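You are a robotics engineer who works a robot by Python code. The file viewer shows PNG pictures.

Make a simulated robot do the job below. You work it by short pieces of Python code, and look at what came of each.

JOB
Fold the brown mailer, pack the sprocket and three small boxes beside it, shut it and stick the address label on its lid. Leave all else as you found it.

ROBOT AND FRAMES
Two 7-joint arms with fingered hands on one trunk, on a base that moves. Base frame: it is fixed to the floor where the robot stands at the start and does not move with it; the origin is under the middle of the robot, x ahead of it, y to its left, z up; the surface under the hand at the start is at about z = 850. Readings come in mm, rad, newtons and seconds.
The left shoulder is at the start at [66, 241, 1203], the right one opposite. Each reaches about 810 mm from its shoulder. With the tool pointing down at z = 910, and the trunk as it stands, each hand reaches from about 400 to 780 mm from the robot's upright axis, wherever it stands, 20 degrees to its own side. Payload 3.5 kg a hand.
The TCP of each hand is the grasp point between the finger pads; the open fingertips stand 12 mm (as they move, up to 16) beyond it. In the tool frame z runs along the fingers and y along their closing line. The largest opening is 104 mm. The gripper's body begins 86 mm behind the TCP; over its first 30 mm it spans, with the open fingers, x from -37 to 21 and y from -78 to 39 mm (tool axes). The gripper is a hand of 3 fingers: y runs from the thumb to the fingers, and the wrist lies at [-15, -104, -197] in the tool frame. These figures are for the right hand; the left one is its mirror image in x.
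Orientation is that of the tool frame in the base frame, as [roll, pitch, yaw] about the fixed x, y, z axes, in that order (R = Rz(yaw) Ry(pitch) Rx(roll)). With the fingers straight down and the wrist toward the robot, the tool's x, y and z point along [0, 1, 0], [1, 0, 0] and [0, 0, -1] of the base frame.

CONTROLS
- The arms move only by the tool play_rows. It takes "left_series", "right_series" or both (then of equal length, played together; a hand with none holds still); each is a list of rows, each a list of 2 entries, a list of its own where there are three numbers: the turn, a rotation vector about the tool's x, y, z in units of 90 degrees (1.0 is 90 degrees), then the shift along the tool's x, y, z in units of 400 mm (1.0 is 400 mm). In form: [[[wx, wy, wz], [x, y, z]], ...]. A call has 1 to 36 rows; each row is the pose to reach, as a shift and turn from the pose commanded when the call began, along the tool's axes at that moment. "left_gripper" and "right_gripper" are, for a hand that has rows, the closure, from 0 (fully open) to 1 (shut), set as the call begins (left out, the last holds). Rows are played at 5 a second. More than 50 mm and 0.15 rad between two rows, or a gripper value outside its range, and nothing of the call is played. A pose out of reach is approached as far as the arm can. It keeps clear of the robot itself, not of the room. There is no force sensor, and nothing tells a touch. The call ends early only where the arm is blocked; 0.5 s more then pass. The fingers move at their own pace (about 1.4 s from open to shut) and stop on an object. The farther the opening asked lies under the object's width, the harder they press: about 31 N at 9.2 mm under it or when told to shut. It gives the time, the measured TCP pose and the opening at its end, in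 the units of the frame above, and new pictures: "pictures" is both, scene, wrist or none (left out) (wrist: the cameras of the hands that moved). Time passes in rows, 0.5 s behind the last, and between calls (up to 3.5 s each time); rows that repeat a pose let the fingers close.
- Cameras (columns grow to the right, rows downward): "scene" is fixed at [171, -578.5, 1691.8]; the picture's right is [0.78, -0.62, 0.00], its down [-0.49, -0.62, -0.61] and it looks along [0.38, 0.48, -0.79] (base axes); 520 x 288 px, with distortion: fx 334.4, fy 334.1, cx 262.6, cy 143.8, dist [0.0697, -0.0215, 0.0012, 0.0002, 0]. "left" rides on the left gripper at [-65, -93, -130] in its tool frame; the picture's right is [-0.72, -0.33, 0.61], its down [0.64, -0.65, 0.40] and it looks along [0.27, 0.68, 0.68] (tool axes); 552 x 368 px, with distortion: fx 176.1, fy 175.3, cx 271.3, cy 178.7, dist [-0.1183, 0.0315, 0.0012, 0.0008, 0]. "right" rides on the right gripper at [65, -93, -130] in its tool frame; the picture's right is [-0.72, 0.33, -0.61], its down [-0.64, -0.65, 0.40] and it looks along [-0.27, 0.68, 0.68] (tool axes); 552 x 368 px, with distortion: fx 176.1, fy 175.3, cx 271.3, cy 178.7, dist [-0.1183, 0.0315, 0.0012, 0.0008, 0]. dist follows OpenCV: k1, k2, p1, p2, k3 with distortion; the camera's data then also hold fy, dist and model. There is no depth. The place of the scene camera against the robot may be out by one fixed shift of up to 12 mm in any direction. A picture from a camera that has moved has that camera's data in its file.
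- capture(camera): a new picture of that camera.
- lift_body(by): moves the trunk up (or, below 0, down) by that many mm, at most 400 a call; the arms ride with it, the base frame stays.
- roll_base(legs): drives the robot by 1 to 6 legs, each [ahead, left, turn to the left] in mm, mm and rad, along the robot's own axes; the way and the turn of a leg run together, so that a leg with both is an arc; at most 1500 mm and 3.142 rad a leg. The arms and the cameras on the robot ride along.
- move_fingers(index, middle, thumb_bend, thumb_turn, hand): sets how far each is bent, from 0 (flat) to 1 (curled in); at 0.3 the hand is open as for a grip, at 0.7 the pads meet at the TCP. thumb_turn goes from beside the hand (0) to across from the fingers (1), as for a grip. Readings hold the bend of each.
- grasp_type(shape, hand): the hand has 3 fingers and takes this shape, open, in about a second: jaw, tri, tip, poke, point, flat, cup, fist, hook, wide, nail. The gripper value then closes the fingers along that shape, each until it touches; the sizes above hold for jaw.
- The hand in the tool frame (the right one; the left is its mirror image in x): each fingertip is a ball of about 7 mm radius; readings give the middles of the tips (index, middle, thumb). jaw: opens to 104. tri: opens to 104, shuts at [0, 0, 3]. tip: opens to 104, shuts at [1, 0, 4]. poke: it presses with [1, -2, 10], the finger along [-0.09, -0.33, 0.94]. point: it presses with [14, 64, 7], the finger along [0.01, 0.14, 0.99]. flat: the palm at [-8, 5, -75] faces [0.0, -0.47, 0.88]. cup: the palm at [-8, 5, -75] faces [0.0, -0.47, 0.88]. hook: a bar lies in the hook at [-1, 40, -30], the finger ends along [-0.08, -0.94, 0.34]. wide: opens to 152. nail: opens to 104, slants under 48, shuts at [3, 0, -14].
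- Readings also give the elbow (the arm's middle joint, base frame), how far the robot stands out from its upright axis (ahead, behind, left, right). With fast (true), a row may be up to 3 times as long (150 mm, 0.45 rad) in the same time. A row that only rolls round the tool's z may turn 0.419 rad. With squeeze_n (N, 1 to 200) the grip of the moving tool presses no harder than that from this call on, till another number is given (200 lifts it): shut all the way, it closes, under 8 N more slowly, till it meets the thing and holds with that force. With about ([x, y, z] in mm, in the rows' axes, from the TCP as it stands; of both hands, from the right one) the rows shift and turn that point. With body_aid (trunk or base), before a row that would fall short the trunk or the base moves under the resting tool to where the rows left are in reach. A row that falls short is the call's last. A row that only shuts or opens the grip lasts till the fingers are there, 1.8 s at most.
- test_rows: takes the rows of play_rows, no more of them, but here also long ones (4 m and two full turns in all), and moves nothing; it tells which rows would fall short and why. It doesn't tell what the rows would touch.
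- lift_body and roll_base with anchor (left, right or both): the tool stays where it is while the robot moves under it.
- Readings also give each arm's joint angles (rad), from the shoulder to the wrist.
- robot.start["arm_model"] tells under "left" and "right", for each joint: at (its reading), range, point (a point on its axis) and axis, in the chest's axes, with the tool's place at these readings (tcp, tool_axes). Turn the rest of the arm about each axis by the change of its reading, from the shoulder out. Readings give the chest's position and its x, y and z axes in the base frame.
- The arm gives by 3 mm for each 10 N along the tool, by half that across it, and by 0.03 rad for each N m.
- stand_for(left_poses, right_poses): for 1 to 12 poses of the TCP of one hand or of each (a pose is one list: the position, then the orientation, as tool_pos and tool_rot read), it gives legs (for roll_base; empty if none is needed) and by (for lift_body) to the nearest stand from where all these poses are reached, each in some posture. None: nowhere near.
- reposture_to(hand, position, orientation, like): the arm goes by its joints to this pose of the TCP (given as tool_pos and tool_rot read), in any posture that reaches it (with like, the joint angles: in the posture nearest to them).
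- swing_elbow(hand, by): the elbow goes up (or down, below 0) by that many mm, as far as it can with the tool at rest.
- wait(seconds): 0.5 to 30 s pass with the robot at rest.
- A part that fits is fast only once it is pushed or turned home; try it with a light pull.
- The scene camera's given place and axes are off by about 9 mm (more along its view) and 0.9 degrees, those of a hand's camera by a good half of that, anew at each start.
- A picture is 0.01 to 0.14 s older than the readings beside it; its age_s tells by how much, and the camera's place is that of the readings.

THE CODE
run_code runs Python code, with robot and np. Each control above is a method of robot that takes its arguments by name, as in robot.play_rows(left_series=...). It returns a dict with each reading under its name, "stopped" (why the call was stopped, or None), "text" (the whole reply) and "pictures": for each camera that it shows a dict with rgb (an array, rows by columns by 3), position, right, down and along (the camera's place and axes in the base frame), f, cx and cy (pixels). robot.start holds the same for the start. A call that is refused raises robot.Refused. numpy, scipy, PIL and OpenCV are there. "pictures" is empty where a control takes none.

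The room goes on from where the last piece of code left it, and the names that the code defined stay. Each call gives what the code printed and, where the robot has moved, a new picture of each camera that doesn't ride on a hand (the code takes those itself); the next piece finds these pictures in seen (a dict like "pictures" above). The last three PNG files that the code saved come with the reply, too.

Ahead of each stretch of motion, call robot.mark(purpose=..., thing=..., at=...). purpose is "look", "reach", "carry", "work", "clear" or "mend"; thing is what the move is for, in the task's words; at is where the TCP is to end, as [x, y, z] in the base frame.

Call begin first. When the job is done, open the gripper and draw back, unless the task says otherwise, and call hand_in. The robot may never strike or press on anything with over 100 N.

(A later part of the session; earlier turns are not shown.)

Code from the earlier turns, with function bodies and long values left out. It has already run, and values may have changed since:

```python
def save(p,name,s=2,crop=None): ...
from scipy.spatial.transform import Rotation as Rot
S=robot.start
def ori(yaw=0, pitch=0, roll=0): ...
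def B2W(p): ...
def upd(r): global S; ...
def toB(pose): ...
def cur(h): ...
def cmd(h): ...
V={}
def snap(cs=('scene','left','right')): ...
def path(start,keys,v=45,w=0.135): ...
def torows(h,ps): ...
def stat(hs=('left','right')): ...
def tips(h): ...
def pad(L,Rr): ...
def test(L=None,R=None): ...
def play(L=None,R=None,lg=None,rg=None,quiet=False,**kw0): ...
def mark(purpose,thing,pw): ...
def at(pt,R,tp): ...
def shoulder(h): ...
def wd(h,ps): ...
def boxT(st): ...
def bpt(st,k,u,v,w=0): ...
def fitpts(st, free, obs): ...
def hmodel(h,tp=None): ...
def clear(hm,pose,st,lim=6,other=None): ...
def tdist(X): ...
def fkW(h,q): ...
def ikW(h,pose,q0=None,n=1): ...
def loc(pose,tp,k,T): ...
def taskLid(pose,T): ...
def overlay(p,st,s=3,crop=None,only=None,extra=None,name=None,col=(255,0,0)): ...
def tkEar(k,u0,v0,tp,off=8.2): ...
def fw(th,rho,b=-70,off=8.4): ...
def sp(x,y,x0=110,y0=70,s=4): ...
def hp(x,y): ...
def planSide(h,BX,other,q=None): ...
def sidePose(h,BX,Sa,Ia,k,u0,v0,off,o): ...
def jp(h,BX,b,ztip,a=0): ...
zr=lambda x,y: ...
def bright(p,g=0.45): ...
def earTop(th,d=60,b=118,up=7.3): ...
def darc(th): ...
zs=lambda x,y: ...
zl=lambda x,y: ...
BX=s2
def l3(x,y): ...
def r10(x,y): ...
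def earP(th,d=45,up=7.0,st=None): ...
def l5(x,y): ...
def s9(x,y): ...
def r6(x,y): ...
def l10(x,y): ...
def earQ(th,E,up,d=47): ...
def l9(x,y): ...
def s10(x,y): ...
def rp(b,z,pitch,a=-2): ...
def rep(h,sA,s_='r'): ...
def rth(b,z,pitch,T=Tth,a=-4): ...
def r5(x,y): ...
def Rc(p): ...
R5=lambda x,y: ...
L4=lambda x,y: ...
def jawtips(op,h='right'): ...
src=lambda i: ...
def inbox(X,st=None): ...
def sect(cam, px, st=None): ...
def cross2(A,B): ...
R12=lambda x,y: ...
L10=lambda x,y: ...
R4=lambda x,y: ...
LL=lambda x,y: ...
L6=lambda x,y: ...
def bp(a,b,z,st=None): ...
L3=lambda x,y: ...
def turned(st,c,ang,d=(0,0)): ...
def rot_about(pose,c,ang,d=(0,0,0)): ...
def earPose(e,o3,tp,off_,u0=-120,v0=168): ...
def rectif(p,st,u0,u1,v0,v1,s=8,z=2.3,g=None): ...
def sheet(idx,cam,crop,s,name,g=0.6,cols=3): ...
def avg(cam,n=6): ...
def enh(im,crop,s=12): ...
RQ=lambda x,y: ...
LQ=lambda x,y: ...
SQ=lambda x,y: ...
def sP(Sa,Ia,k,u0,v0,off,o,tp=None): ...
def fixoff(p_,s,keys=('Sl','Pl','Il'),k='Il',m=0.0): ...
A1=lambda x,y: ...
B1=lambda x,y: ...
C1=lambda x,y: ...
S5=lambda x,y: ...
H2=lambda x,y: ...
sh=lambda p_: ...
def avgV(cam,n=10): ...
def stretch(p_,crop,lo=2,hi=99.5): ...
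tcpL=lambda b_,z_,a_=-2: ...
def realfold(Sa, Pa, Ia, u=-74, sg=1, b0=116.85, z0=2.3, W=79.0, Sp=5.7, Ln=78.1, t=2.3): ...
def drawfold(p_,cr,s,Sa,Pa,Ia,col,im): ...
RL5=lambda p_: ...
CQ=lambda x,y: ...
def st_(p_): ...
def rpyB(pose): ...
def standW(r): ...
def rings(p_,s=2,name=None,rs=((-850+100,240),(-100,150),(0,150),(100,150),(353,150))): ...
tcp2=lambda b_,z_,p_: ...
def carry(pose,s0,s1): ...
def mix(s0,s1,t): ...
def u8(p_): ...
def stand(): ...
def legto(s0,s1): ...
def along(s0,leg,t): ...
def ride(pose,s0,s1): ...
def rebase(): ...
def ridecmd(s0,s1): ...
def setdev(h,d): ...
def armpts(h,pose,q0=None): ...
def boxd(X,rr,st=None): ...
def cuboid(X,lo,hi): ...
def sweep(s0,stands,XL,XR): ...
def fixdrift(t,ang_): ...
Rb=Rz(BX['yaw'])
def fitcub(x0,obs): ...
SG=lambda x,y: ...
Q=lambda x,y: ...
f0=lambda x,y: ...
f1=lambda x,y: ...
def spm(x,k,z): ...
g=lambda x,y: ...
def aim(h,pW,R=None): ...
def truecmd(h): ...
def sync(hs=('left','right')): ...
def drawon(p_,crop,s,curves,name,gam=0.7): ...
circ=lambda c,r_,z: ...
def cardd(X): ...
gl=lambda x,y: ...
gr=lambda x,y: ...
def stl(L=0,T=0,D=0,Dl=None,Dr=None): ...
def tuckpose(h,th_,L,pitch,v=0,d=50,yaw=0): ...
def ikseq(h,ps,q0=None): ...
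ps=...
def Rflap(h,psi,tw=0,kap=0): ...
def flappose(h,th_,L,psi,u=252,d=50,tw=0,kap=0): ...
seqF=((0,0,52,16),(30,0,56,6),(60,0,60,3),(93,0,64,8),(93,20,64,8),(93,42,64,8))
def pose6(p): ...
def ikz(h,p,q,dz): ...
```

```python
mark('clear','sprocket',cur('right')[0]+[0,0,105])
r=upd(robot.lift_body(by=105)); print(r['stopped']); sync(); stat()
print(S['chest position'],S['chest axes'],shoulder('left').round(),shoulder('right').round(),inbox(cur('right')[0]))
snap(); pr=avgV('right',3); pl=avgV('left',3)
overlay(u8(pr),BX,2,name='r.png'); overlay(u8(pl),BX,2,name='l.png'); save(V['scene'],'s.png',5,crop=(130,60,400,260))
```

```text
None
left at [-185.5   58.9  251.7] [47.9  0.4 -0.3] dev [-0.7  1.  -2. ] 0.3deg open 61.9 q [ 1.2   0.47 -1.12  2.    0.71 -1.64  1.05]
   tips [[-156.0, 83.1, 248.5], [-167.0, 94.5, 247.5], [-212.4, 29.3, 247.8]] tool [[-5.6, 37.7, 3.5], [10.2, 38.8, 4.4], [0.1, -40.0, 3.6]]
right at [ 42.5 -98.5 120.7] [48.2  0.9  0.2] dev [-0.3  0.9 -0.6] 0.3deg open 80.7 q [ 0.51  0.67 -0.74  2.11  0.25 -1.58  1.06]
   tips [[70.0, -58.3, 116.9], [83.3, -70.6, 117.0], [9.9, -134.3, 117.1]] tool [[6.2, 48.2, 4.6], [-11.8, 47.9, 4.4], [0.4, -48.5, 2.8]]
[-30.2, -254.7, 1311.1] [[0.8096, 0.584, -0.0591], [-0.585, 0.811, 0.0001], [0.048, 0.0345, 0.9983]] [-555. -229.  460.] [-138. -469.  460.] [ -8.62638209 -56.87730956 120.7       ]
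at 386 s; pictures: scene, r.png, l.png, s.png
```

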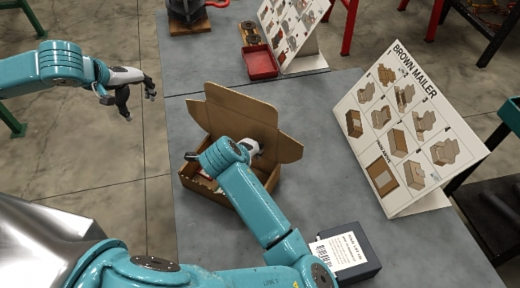

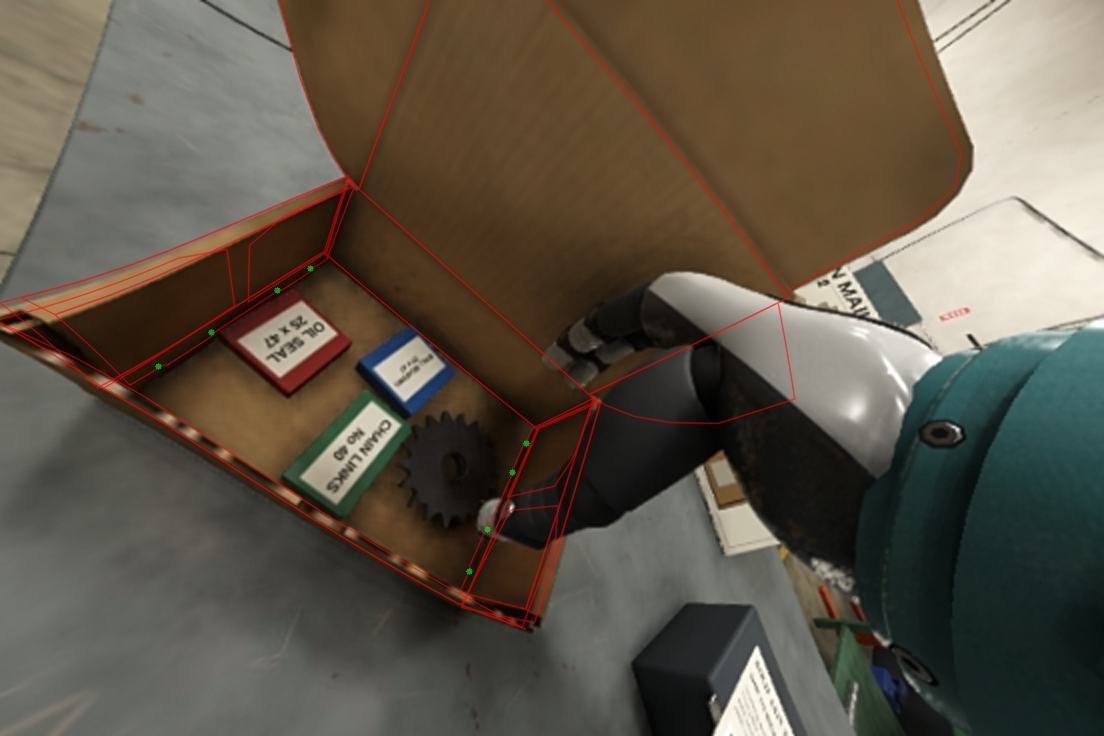

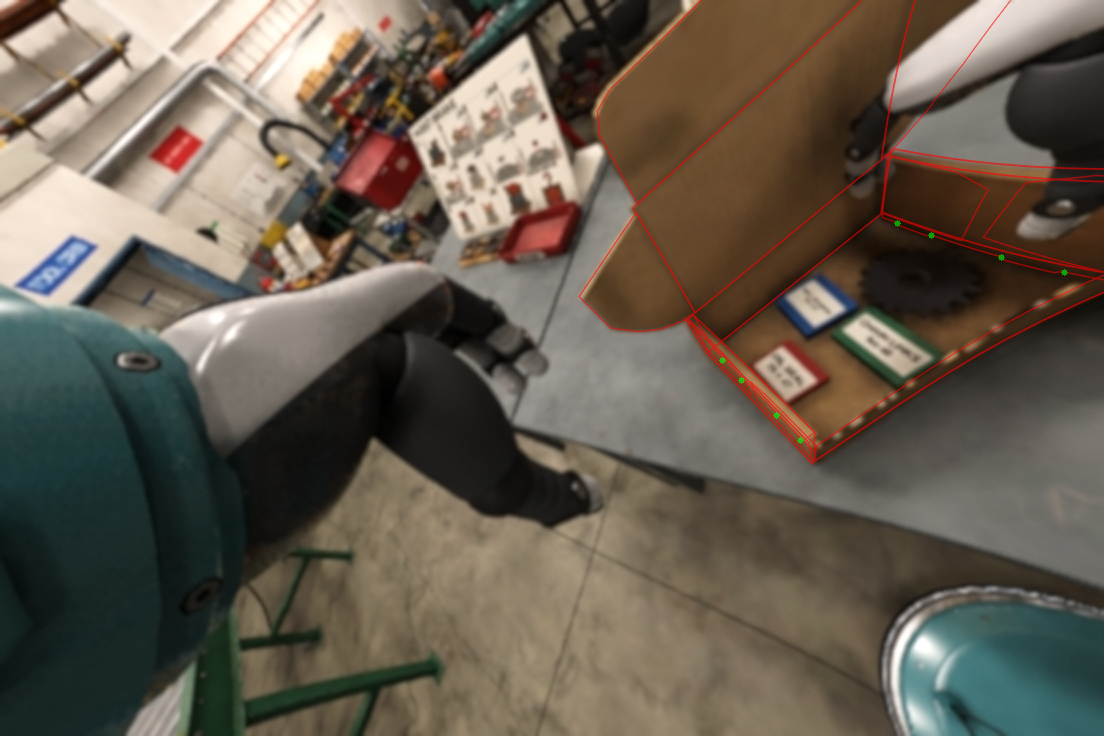

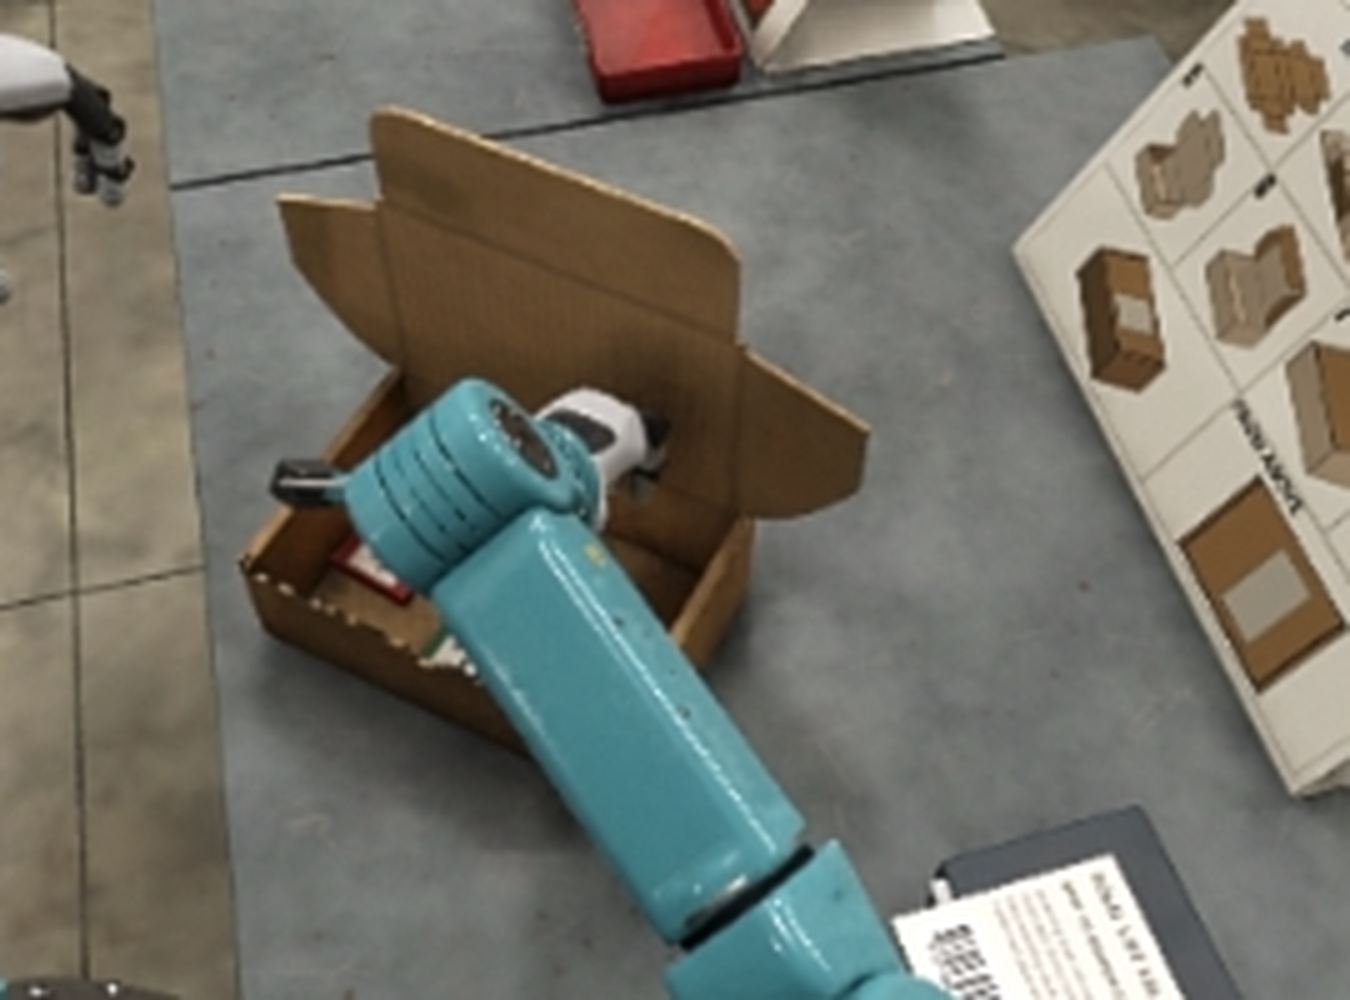

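```python
def back(p,d): return (p[0]-p[1][:,2]*d,p[1])
TW,KAP=12,20
tp0=tuckpose('left',0,0,52,v=25,yaw=-6); fpR=flappose('right',0,0,52,tw=TW,kap=KAP)
pl0=cmd('left'); pr0=cmd('right')
Rp=path(pr0,[(bp(-35,-85,140),Rb@ori(0,12),35),(bp(-25,-175,178),(Rot.from_matrix([Rb@ori(0,12),back(fpR,70)[1]]).mean().as_matrix()),40),back(fpR,62)],w=0.14)
Lp=path(pl0,[(bp(-40,130,300),Rb@ori(-3,30),42),back(tp0,50)+(40,),tp0+(17,)],w=0.14)
n=max(len(Lp),len(Rp)); Lp=[Lp[0]]*0+Lp; print(len(Lp),len(Rp))
hl=hmodel('left',jawtips(52,'left')); hr=hmodel('right',jawtips(60))
Lq,Rq=pad(Lp,Rp); ql=np.array(S['left_joint angles']); qr=np.array(S['right_joint angles'])
for l_,r_ in zip(Lq,Rq):
    el,ql,_=ikW('left',l_,ql); er,qr,_=ikW('right',r_,qr)
    print(inbox(l_[0]).round(),wd('left',[l_]),clear(hl,l_,BX,lim=10,other=(hr,r_)),'|',inbox(r_[0]).round(),wd('right',[r_]),qr.round(1),clear(hr,r_,BX,lim=12))
test(L=Lp,R=Rp)
```

```text
11 12
[-43. 195. 265.] [343] {} | [-22. -71. 131.] [307] [ 0.4  0.7 -0.7  2.2  0.1 -1.6  1.1] {}
[-42. 173. 277.] [329] {} | [-35. -85. 140.] [280] [ 0.4  0.8 -0.7  2.3  0.  -1.5  1.2] {}
[-41. 152. 288.] [320] {} | [ -33. -103.  148.] [270] [ 0.2  0.9 -0.7  2.4  0.  -1.4  1.3] {}
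[-40. 130. 300.] [316] {} | [ -31. -121.  155.] [263] [ 0.1  1.  -0.6  2.4 -0.  -1.3  1.5] {}
[-23. 104. 302.] [335] {} | [ -29. -139.  163.] [260] [-0.   1.1 -0.4  2.4 -0.1 -1.1  1.7] {}
[ -5.  78. 305.] [358] {} | [ -27. -157.  170.] [261] [-0.2  1.2 -0.3  2.4 -0.1 -1.   1.9] {}
[ 12.  53. 307.] [383] {} | [ -25. -175.  178.] [265] [-0.4  1.2 -0.2  2.4 -0.3 -0.9  2.1] {}
[ 30.  27. 309.] [411] {} | [ -15. -179.  182.] [275] [-0.4  1.2 -0.1  2.4 -0.3 -0.9  2.2] {}
[ 43.  26. 299.] [425] {} | [  -5. -183.  187.] [285] [-0.5  1.1 -0.1  2.3 -0.4 -0.8  2.3] {}
[ 56.  24. 289.] [439] {'idxTip-T': 8, 'midTip-T': 9} | [   5. -187.  191.] [296] [-0.4  1.  -0.1  2.3 -0.5 -0.7  2.4] {}
[ 69.  23. 279.] [453] {} | [  15. -191.  196.] [307] [-0.4  0.9 -0.   2.2 -0.5 -0.7  2.4] {}
[ 69.  23. 279.] [453] {} | [  25. -194.  200.] [318] [-0.4  0.8 -0.   2.2 -0.6 -0.6  2.5] {}
12 rows: every row is in reach
left fingertips at the last pose, as now bent (base frame): [[510.0, -68.0, 1156.0], [505.0, -52.0, 1156.0], [462.0, -77.0, 1095.0]]
right fingertips at the last pose, as now bent (base frame): [[574.0, -301.0, 1063.0], [574.0, -307.0, 1047.0], [488.0, -265.0, 1040.0]]
at 386 s; pictures: scene
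```

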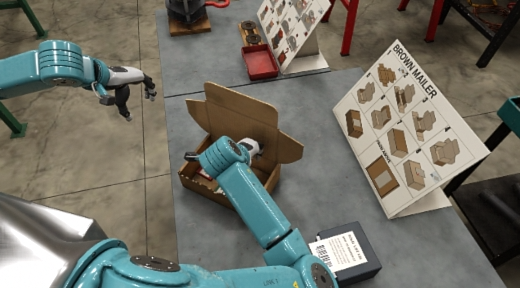

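```python
mark('reach','mailer (tuck)',tp0[0])
play(L=Lp,R=Rp,lg=0.46,rg=0.5)
def look(st,n=2):
    snap(); global pl,pr,ps
    pl=avgV('left',n); pr=avgV('right',n); ps=avgV('scene',n)
    overlay(u8(pl),st,2,name='l.png'); overlay(u8(pr),st,2,name='r.png'); overlay(u8(ps),st,5,crop=(110,40,370,240),name='s.png')
look(BX)
```

```text
left at [ 35.1  12.8 277.8] [42.2 51.7 -0.1] dev [ 0.   0.5 -0.9] 0.4deg open 56.4 q [ 1.14 -0.01 -1.52  1.56 -0.45 -1.24  1.52]
   tips [[57.3, 24.8, 302.2], [46.1, 38.5, 303.7], [19.9, -0.3, 248.3]] tool [[-6.1, 34.4, 4.1], [11.6, 36.1, 3.9], [0.5, -35.6, 2.6]]
right at [ 167.6 -166.1  200.1] [26.8 28.8 67.2] dev [ 0.3 -0.6  0. ] 0.2deg open 51.6 q [-0.38  0.7   0.02  2.19 -0.55 -0.6   2.41]
   tips [[198.7, -160.5, 209.9], [202.3, -166.4, 194.5], [134.0, -163.8, 193.2]] tool [[5.5, 32.4, 4.0], [-11.3, 33.1, 3.9], [0.3, -34.3, 2.3]]
at 388 s; pictures: scene, l.png, r.png, s.png
```

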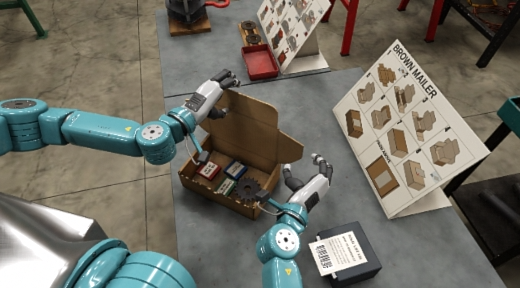

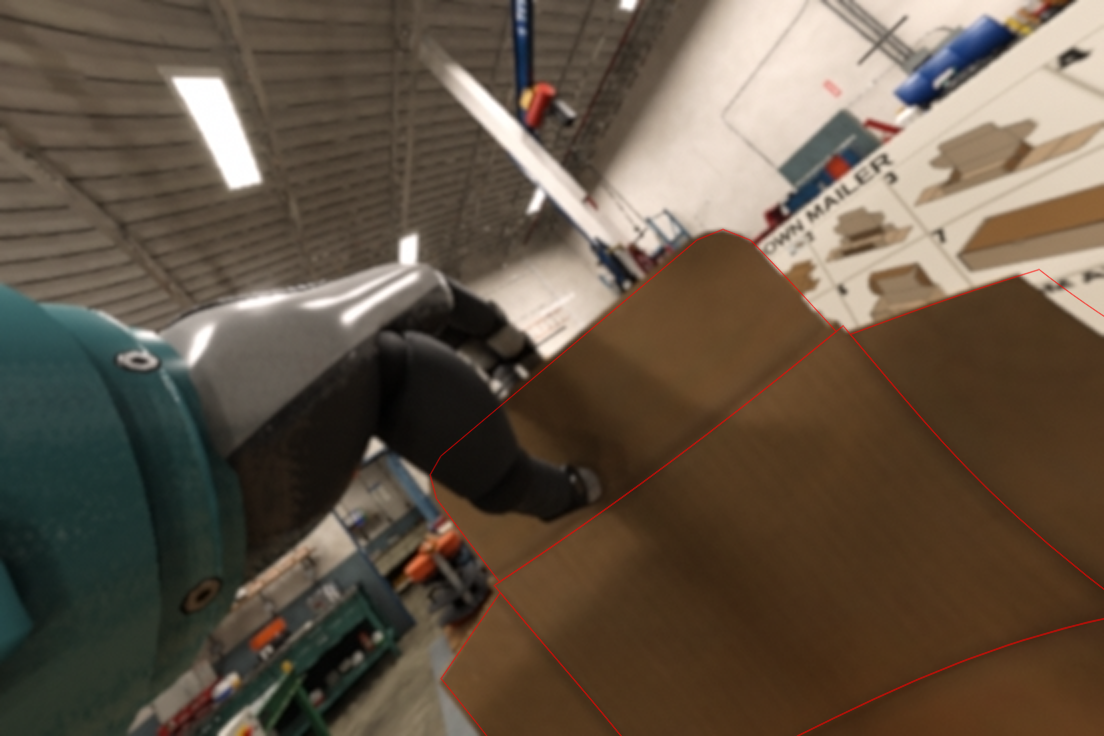

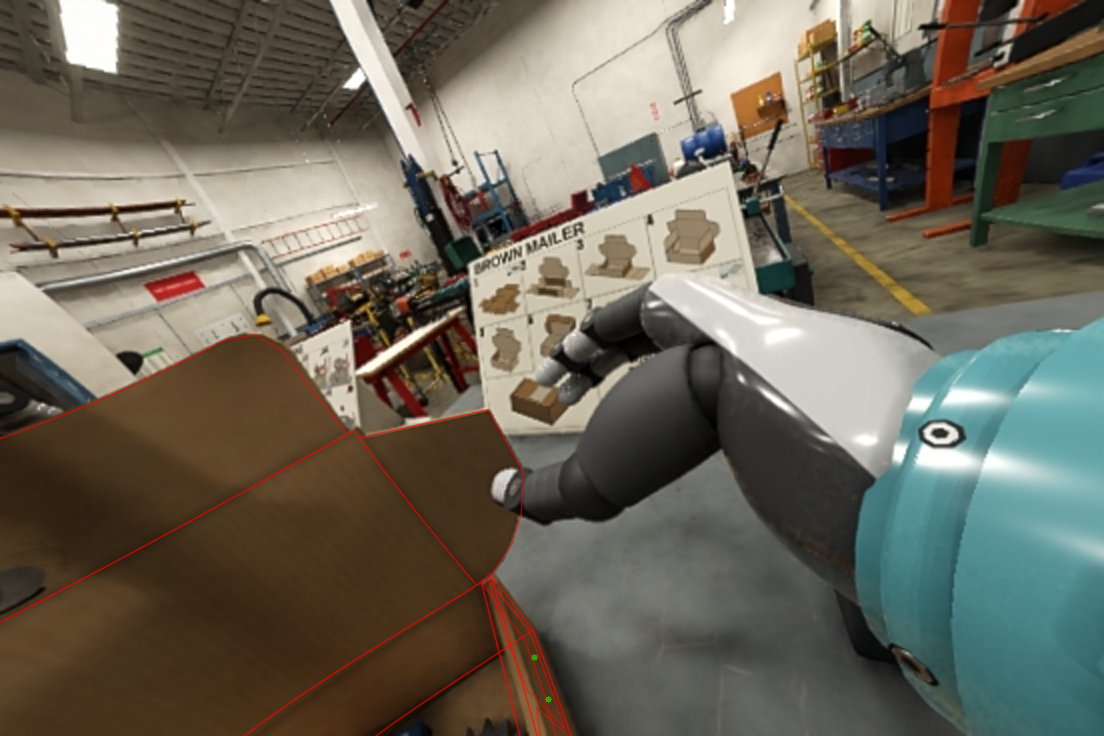

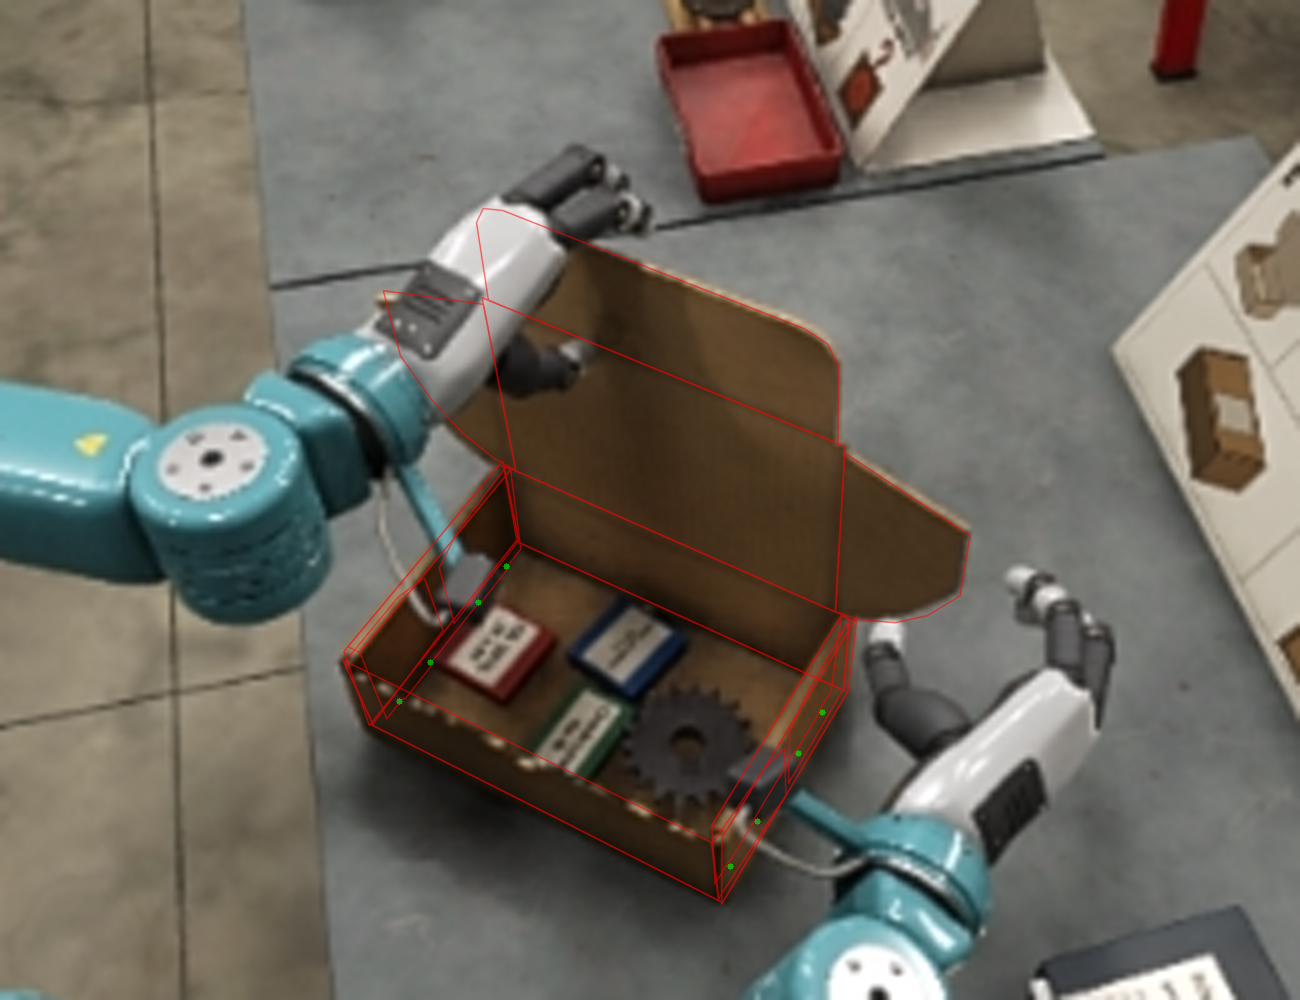

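```python
def tk(t,L=0,v=25):
    return tuckpose('left',t,L,float(np.interp(t,[0,30,60,105],[52,56,66,84])),v=v,yaw=-6)
mark('work','mailer (tuck)',tk(98)[0])
Lp=[tk(0),tk(2),tk(8),tk(17),tk(28)]
play(L=Lp,lg=1.0,squeeze_n=10)
look(stl(0,28,0))
```

```text
left at [ 19.5  -5.4 272. ] [41.8 55.7 -0.2] dev [ 0.2 -0.3 -0.3] 0.3deg open 12.6 q [ 1.09  0.02 -1.57  1.63 -0.58 -1.29  1.57]
   tips [[28.6, -3.7, 277.6], [15.5, 5.5, 274.4], [15.0, -10.1, 260.6]] tool [[-4.8, 9.1, 3.4], [10.8, 4.5, 2.2], [-0.5, -13.1, 1.1]]
at 391 s; pictures: scene, l.png, r.png, s.png
```

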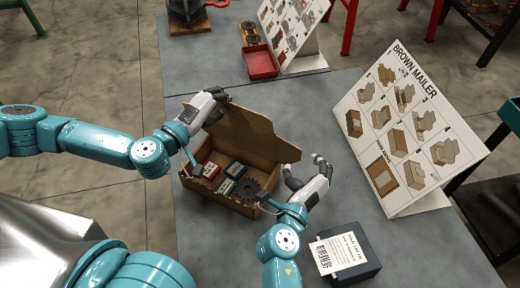

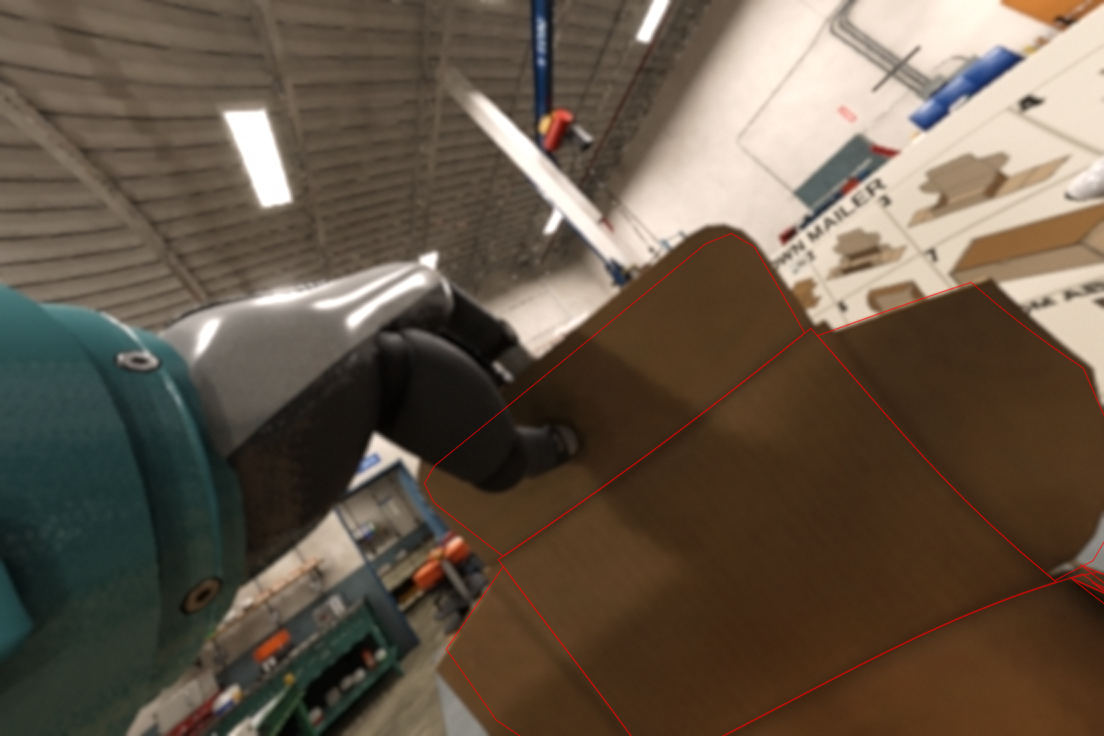

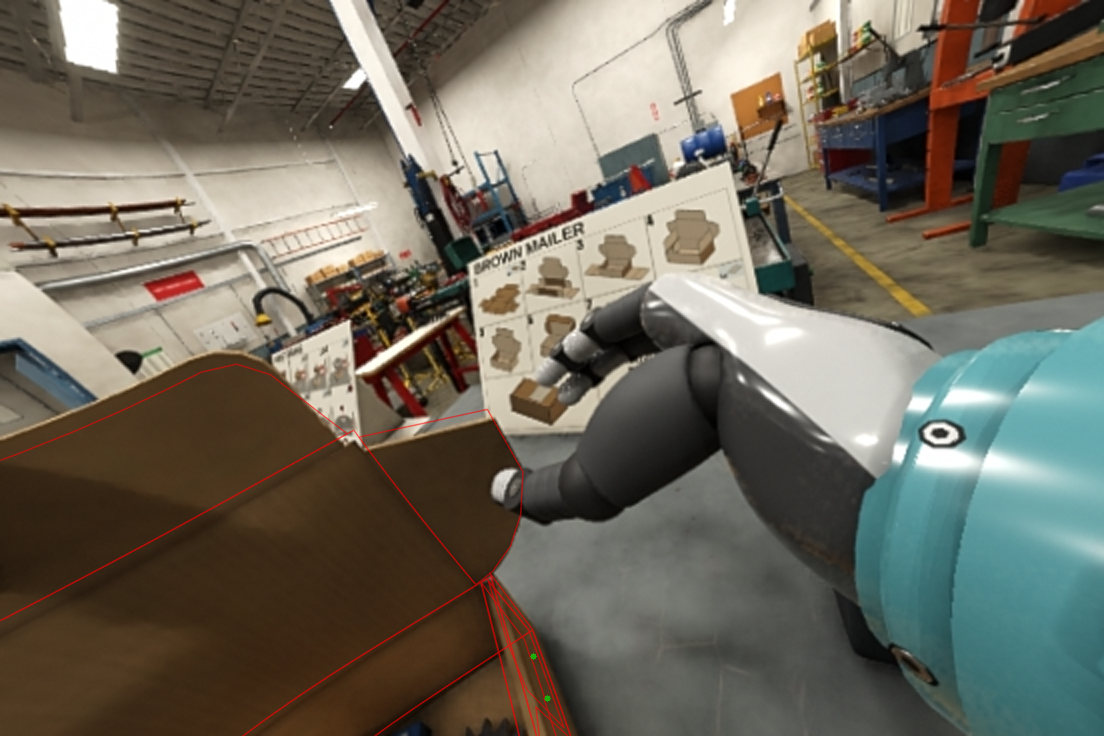

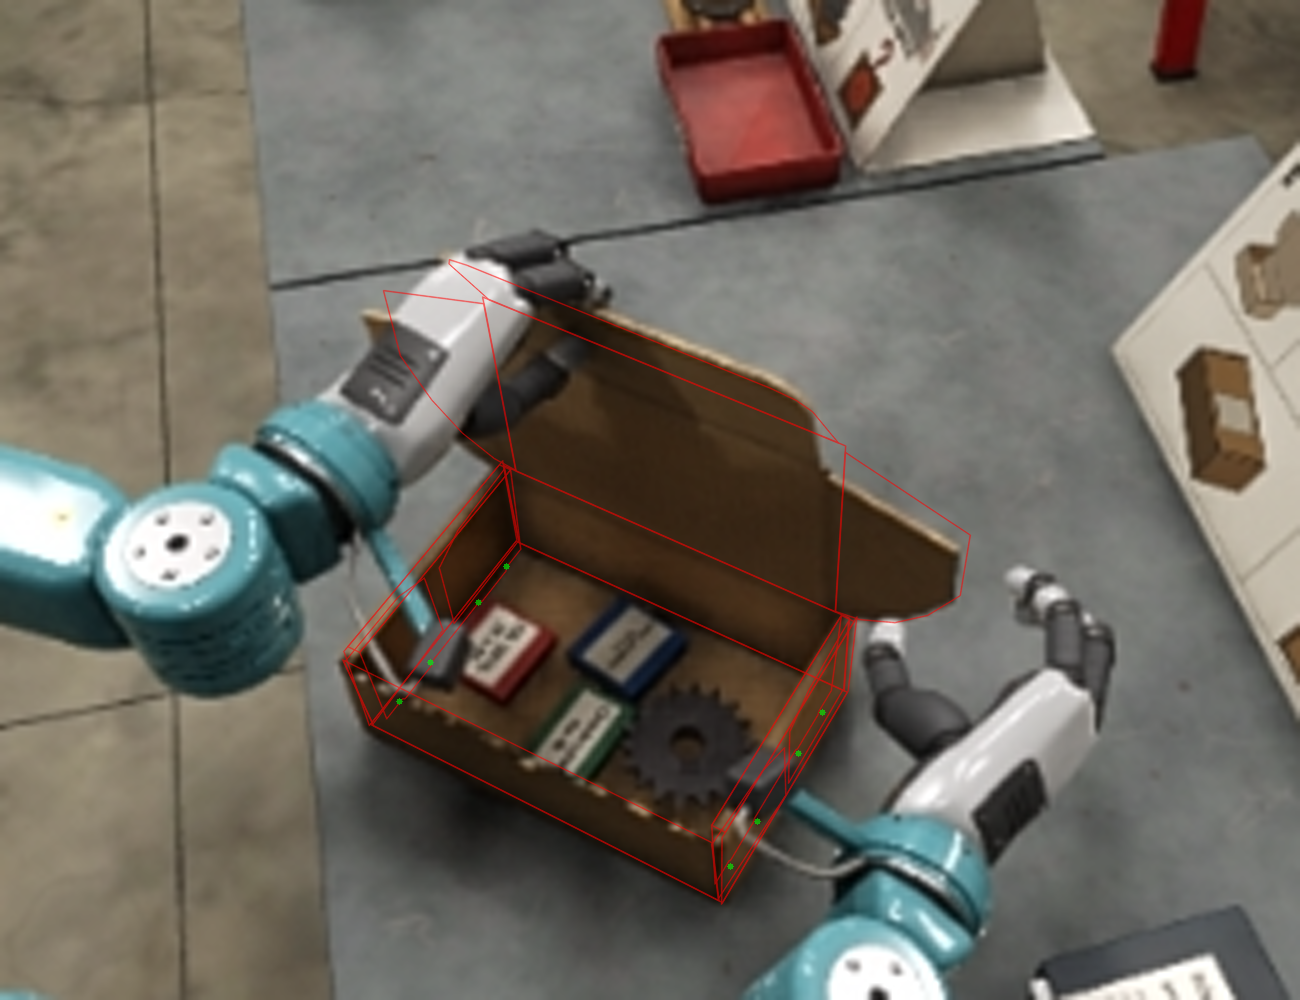

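```python
gs=lambda x,y:(110+x/5-.5,40+y/5-.5); g2=lambda x,y:(x/2-.5,y/2-.5)
st1=fitpts(stl(8,5,0),['L','T','Dl','Dr'],[(ps,'Dl',273,177,gs(362,313)),(ps,'Dr',273,-177,gs(960,552)),(ps,'L',302,-107,gs(832,472)),(pr,'Dr',273,-177,g2(490,418)),(pr,'T',370,-95,g2(232,352)),(pl,'T',370,-95,g2(722,224)),(pl,'Dr',273,-177,g2(990,281)),(pl,'Dl',273,177,g2(438,662)),(ps,'T',370,-95,gs(800,392))])
look(st1)
Rt,tt=boxT(st1)['T']; print(((tips('left')-tt)@Rt).round(1))
```

```text
{'L': 6.7, 'T': 4.6, 'Dl': -1.7, 'Dr': -4.7} res [ 1.8 -1.7  0.6 -1.1 -0.4 -0.2 -0.  -1.6 -1.2 -0.2 -0.3  0.9  0.4 -1.4 -0.1  1.1 -0.5 -0.5]
[[353.8  16.9  -8.3]
 [351.1  32.8  -5.8]
 [340.1  22.7   8.9]]
at 391 s; pictures: l.png, r.png, s.png
```

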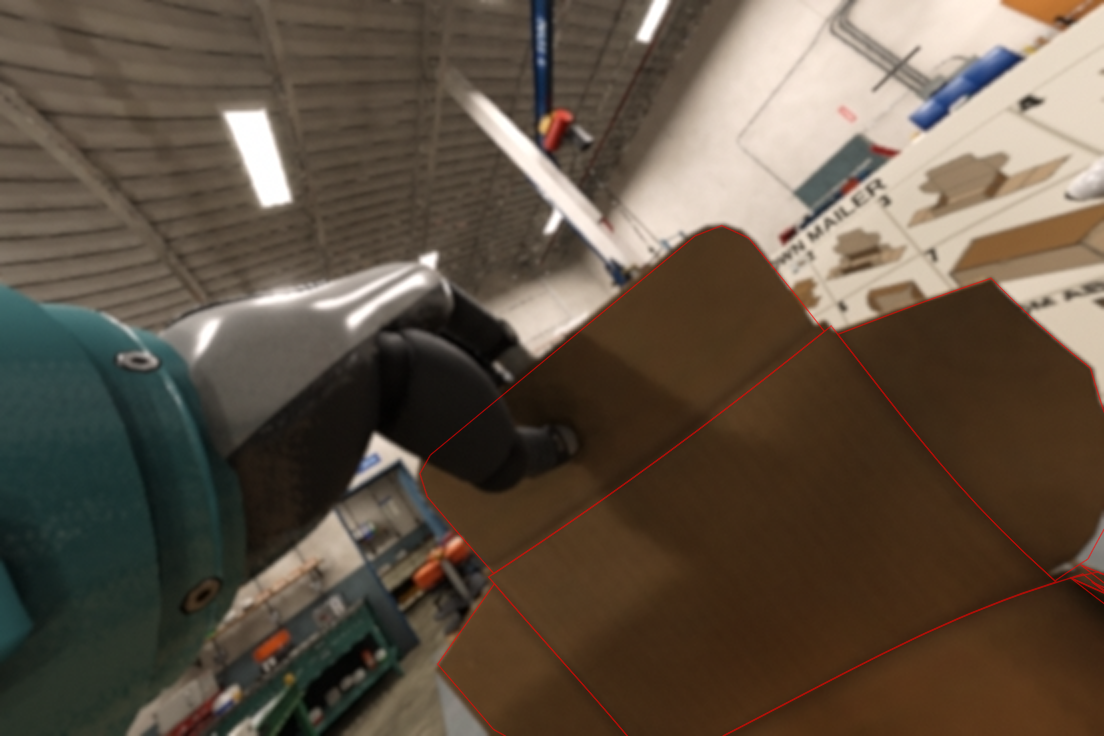

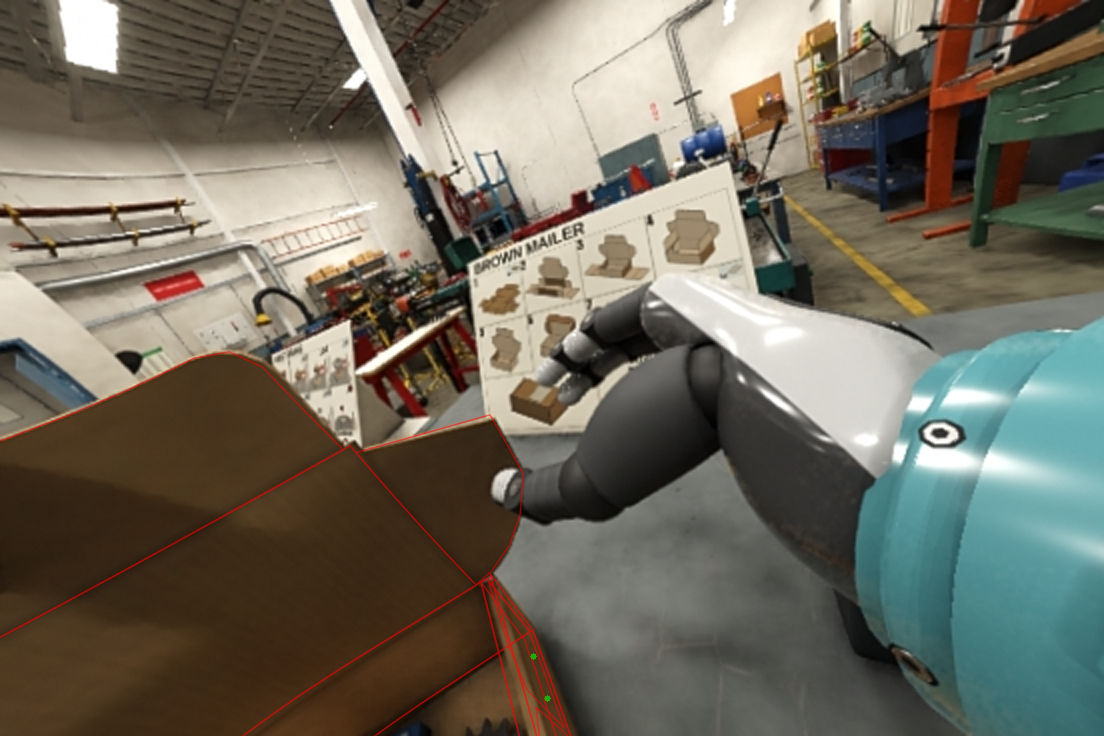

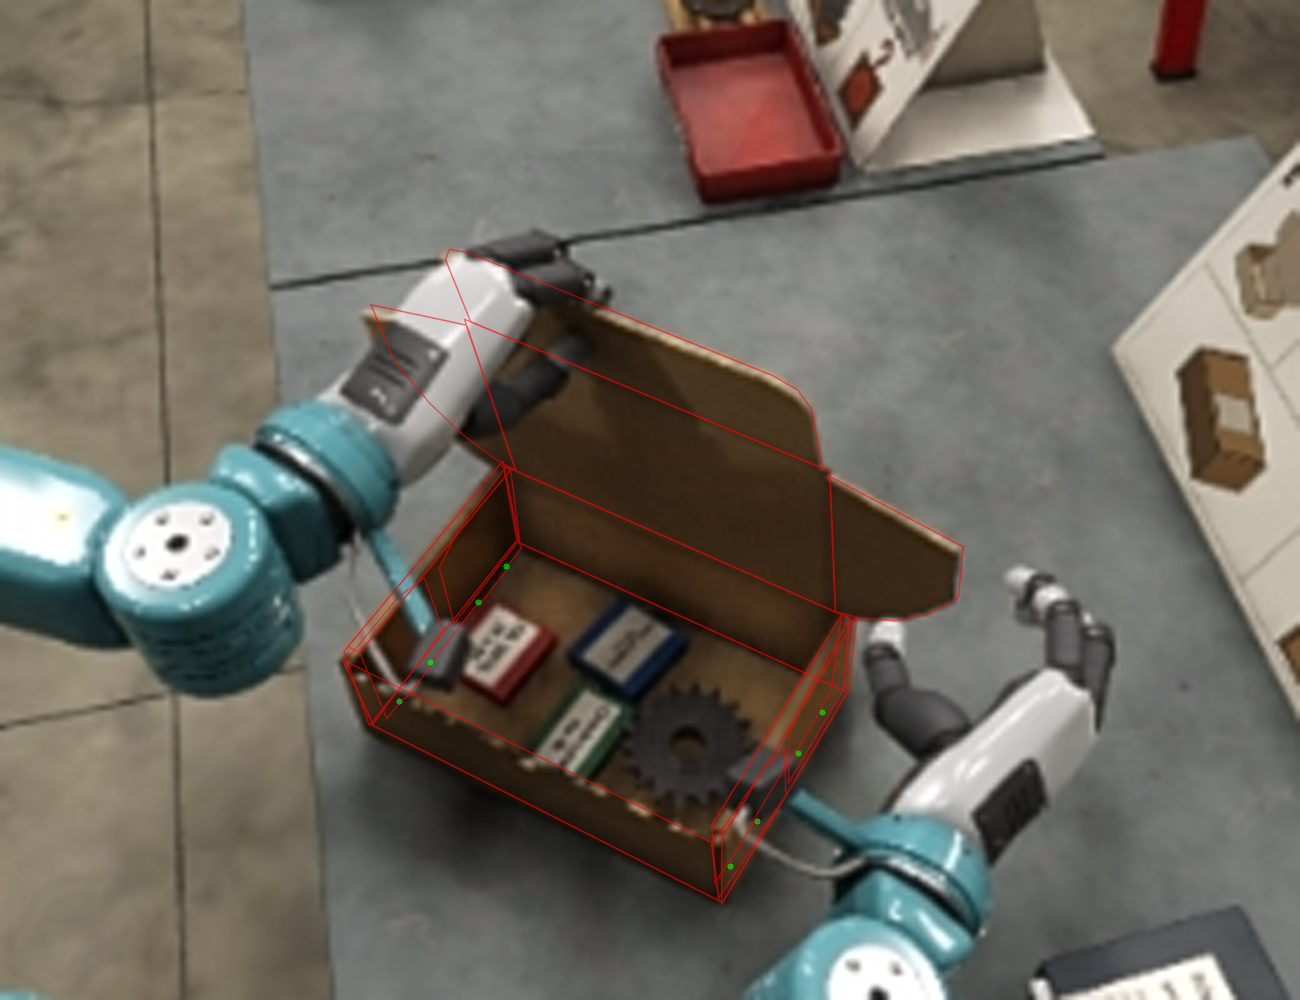

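```python
def tk(t,L=0,v=25,pit=None,d=46):
    return tuckpose('left',t,L,pit or float(np.interp(t,[28,60,105],[72,78,88])),v=v,yaw=-6,d=d)
Lp=[tk(29,pit=60),tk(31,pit=66),tk(34,pit=72)]
print(ikseq('left',[tk(34),tk(60),tk(100)]) and '')
play(L=Lp,lg=1.0,squeeze_n=24)
look(stl(0,34,0))
```

```text
left [ 43.  23. 265.] e 0.000 [ 1.01 -0.01 -1.69  1.45 -1.02 -1.31  1.85] wd [473] elbow [-260.  320.  283.]
   left [ 29.  23. 250.] e 0.000 [ 0.97 -0.03 -1.75  1.38 -1.15 -1.37  1.94] wd [485] elbow [-269.  314.  271.]
   left [ 24.  23. 218.] e 0.000 [ 0.89 -0.12 -1.82  1.07 -1.36 -1.47  2.18] wd [528] elbow [-283.  282.  255.]

left at [ 17.2  -7.5 265. ] [41.7 71.4 -0.1] dev [-0.3 -0.5 -0.3] 0.7deg open 4.6 q [ 1.03 -0.   -1.7   1.47 -0.97 -1.32  1.83]
   tips [[25.2, -11.3, 268.9], [10.0, 3.7, 265.7], [15.0, -9.3, 255.6]] tool [[-8.1, 4.8, 2.0], [13.2, 1.3, 1.7], [0.2, -9.8, 0.3]]
at 392 s; pictures: scene, l.png, r.png, s.png
```

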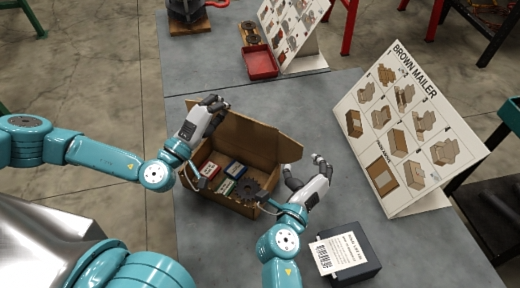

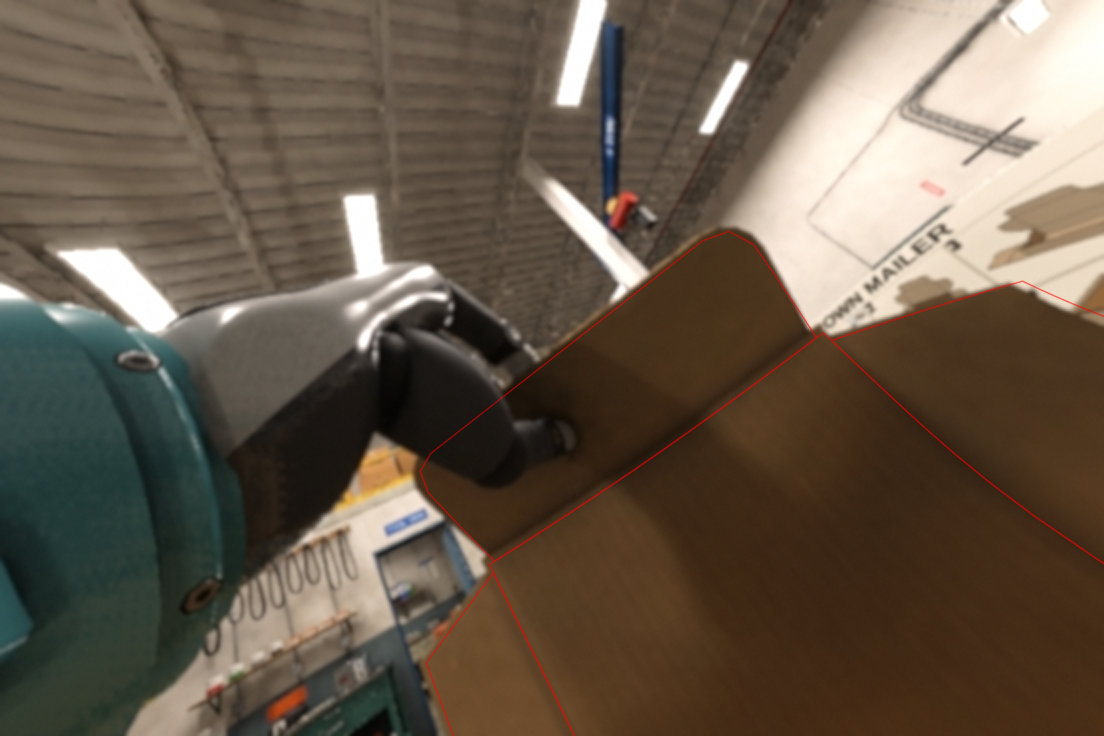

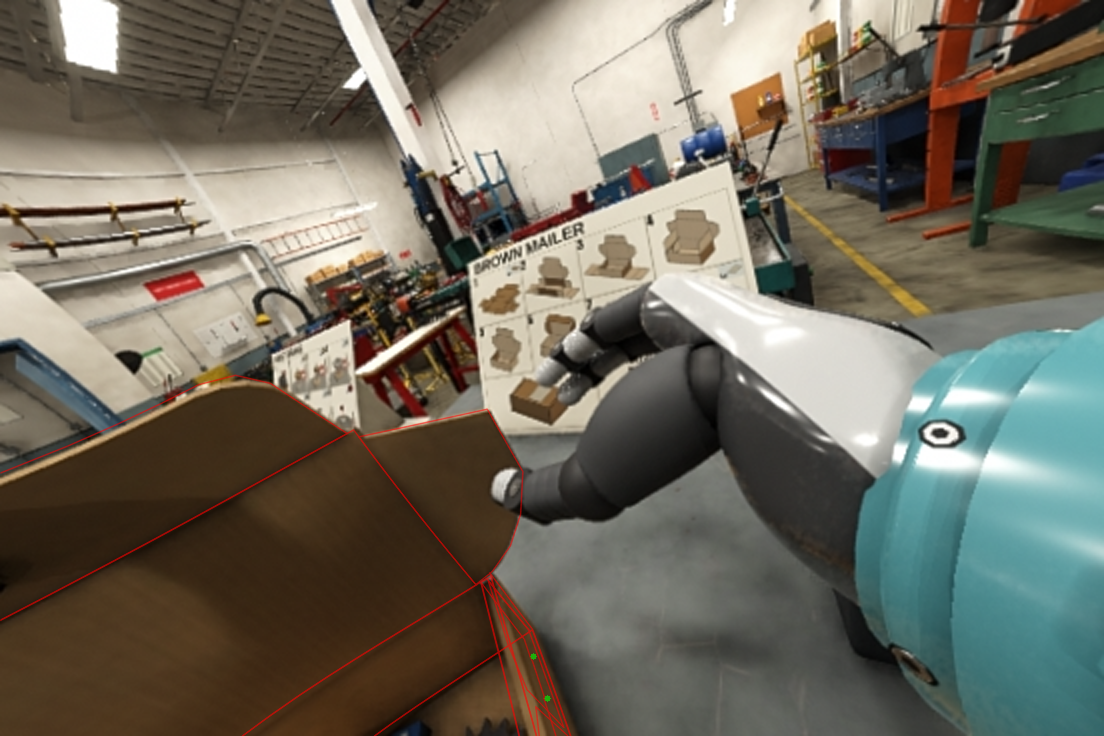

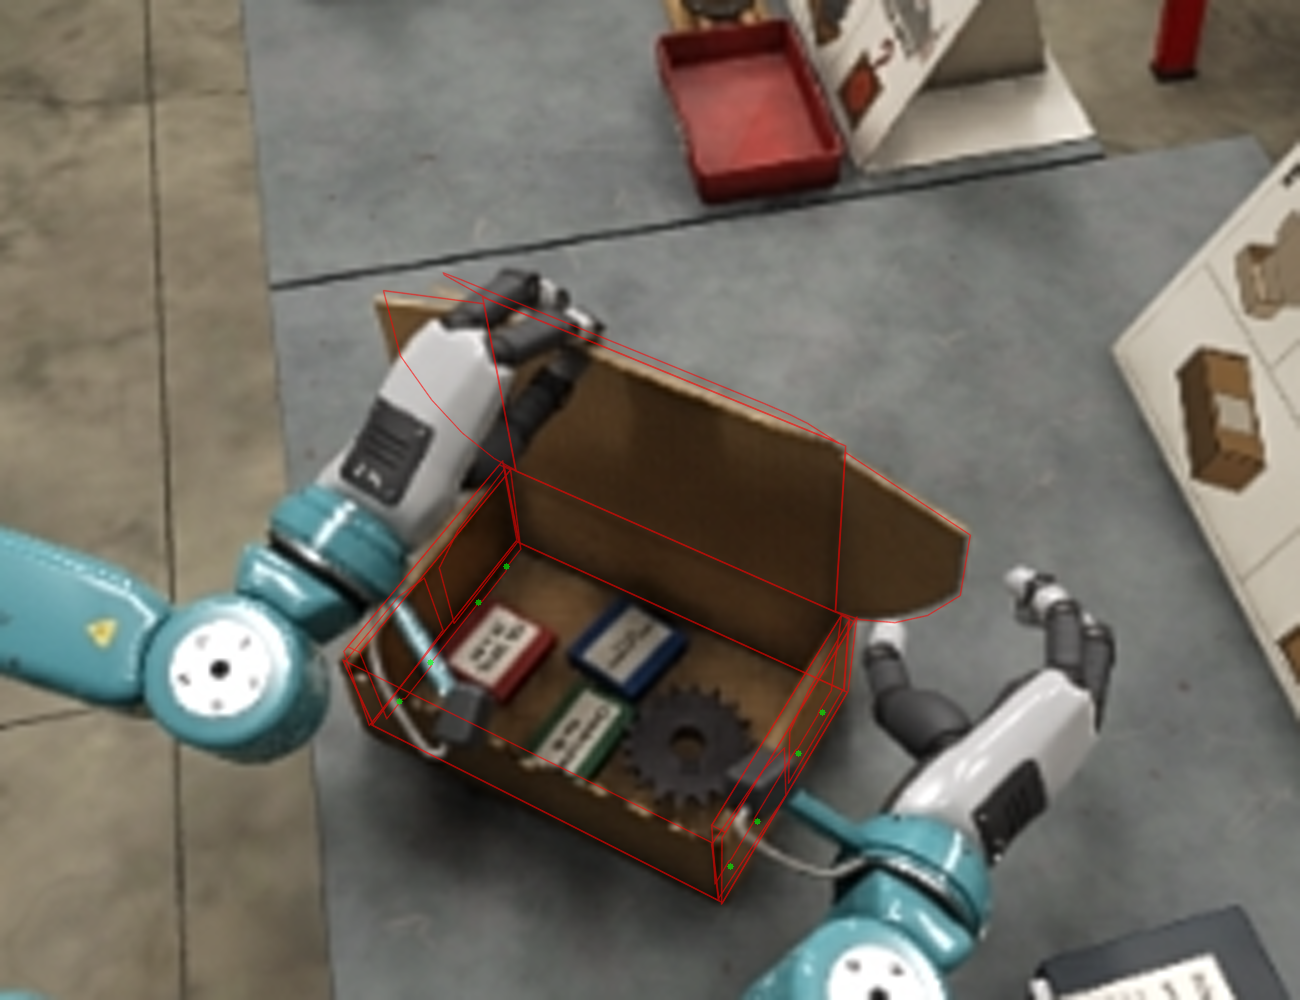

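```python
def tk(t,L=0,v=25,pit=None,d=44):
    return tuckpose('left',t,L,pit or float(np.interp(t,[36,60,100],[73,82,94])),v=v,yaw=-6,d=d)
Lp=[tk(t) for t in (44,54,64,74,83,91,97)]
print(clear(hmodel('left'),Lp[-1],stl(0,97,0),lim=15),wd('left',Lp)); test(L=Lp)
play(L=Lp,lg=1.0,squeeze_n=18)
look(stl(0,97,0))
```

```text
{'idx-T': 1, 'idxTip-T': -3, 'mid-T': -3, 'midTip-T': -7, 'thb-T': 4, 'thbTip-T': 1} [481, 491, 503, 515, 528, 540, 549]
7 rows: every row is in reach
left fingertips at the last pose, as now bent (base frame): [[447.0, -94.0, 1075.0], [441.0, -75.0, 1072.0], [444.0, -87.0, 1060.0]]
left at [  6.6 -22.2 223.7] [42.1 93.5  0.3] dev [ 0.7 -2.3  3.4] 0.6deg open 5.5 q [ 0.81 -0.18 -1.72  0.9  -1.58 -1.47  2.28]
   tips [[11.5, -24.5, 227.6], [0.5, -10.7, 227.9], [7.7, -21.0, 215.7]] tool [[-5.0, 3.8, 2.3], [12.6, 3.9, 3.4], [0.1, -8.1, 1.1]]
at 394 s; pictures: scene, l.png, r.png, s.png
```

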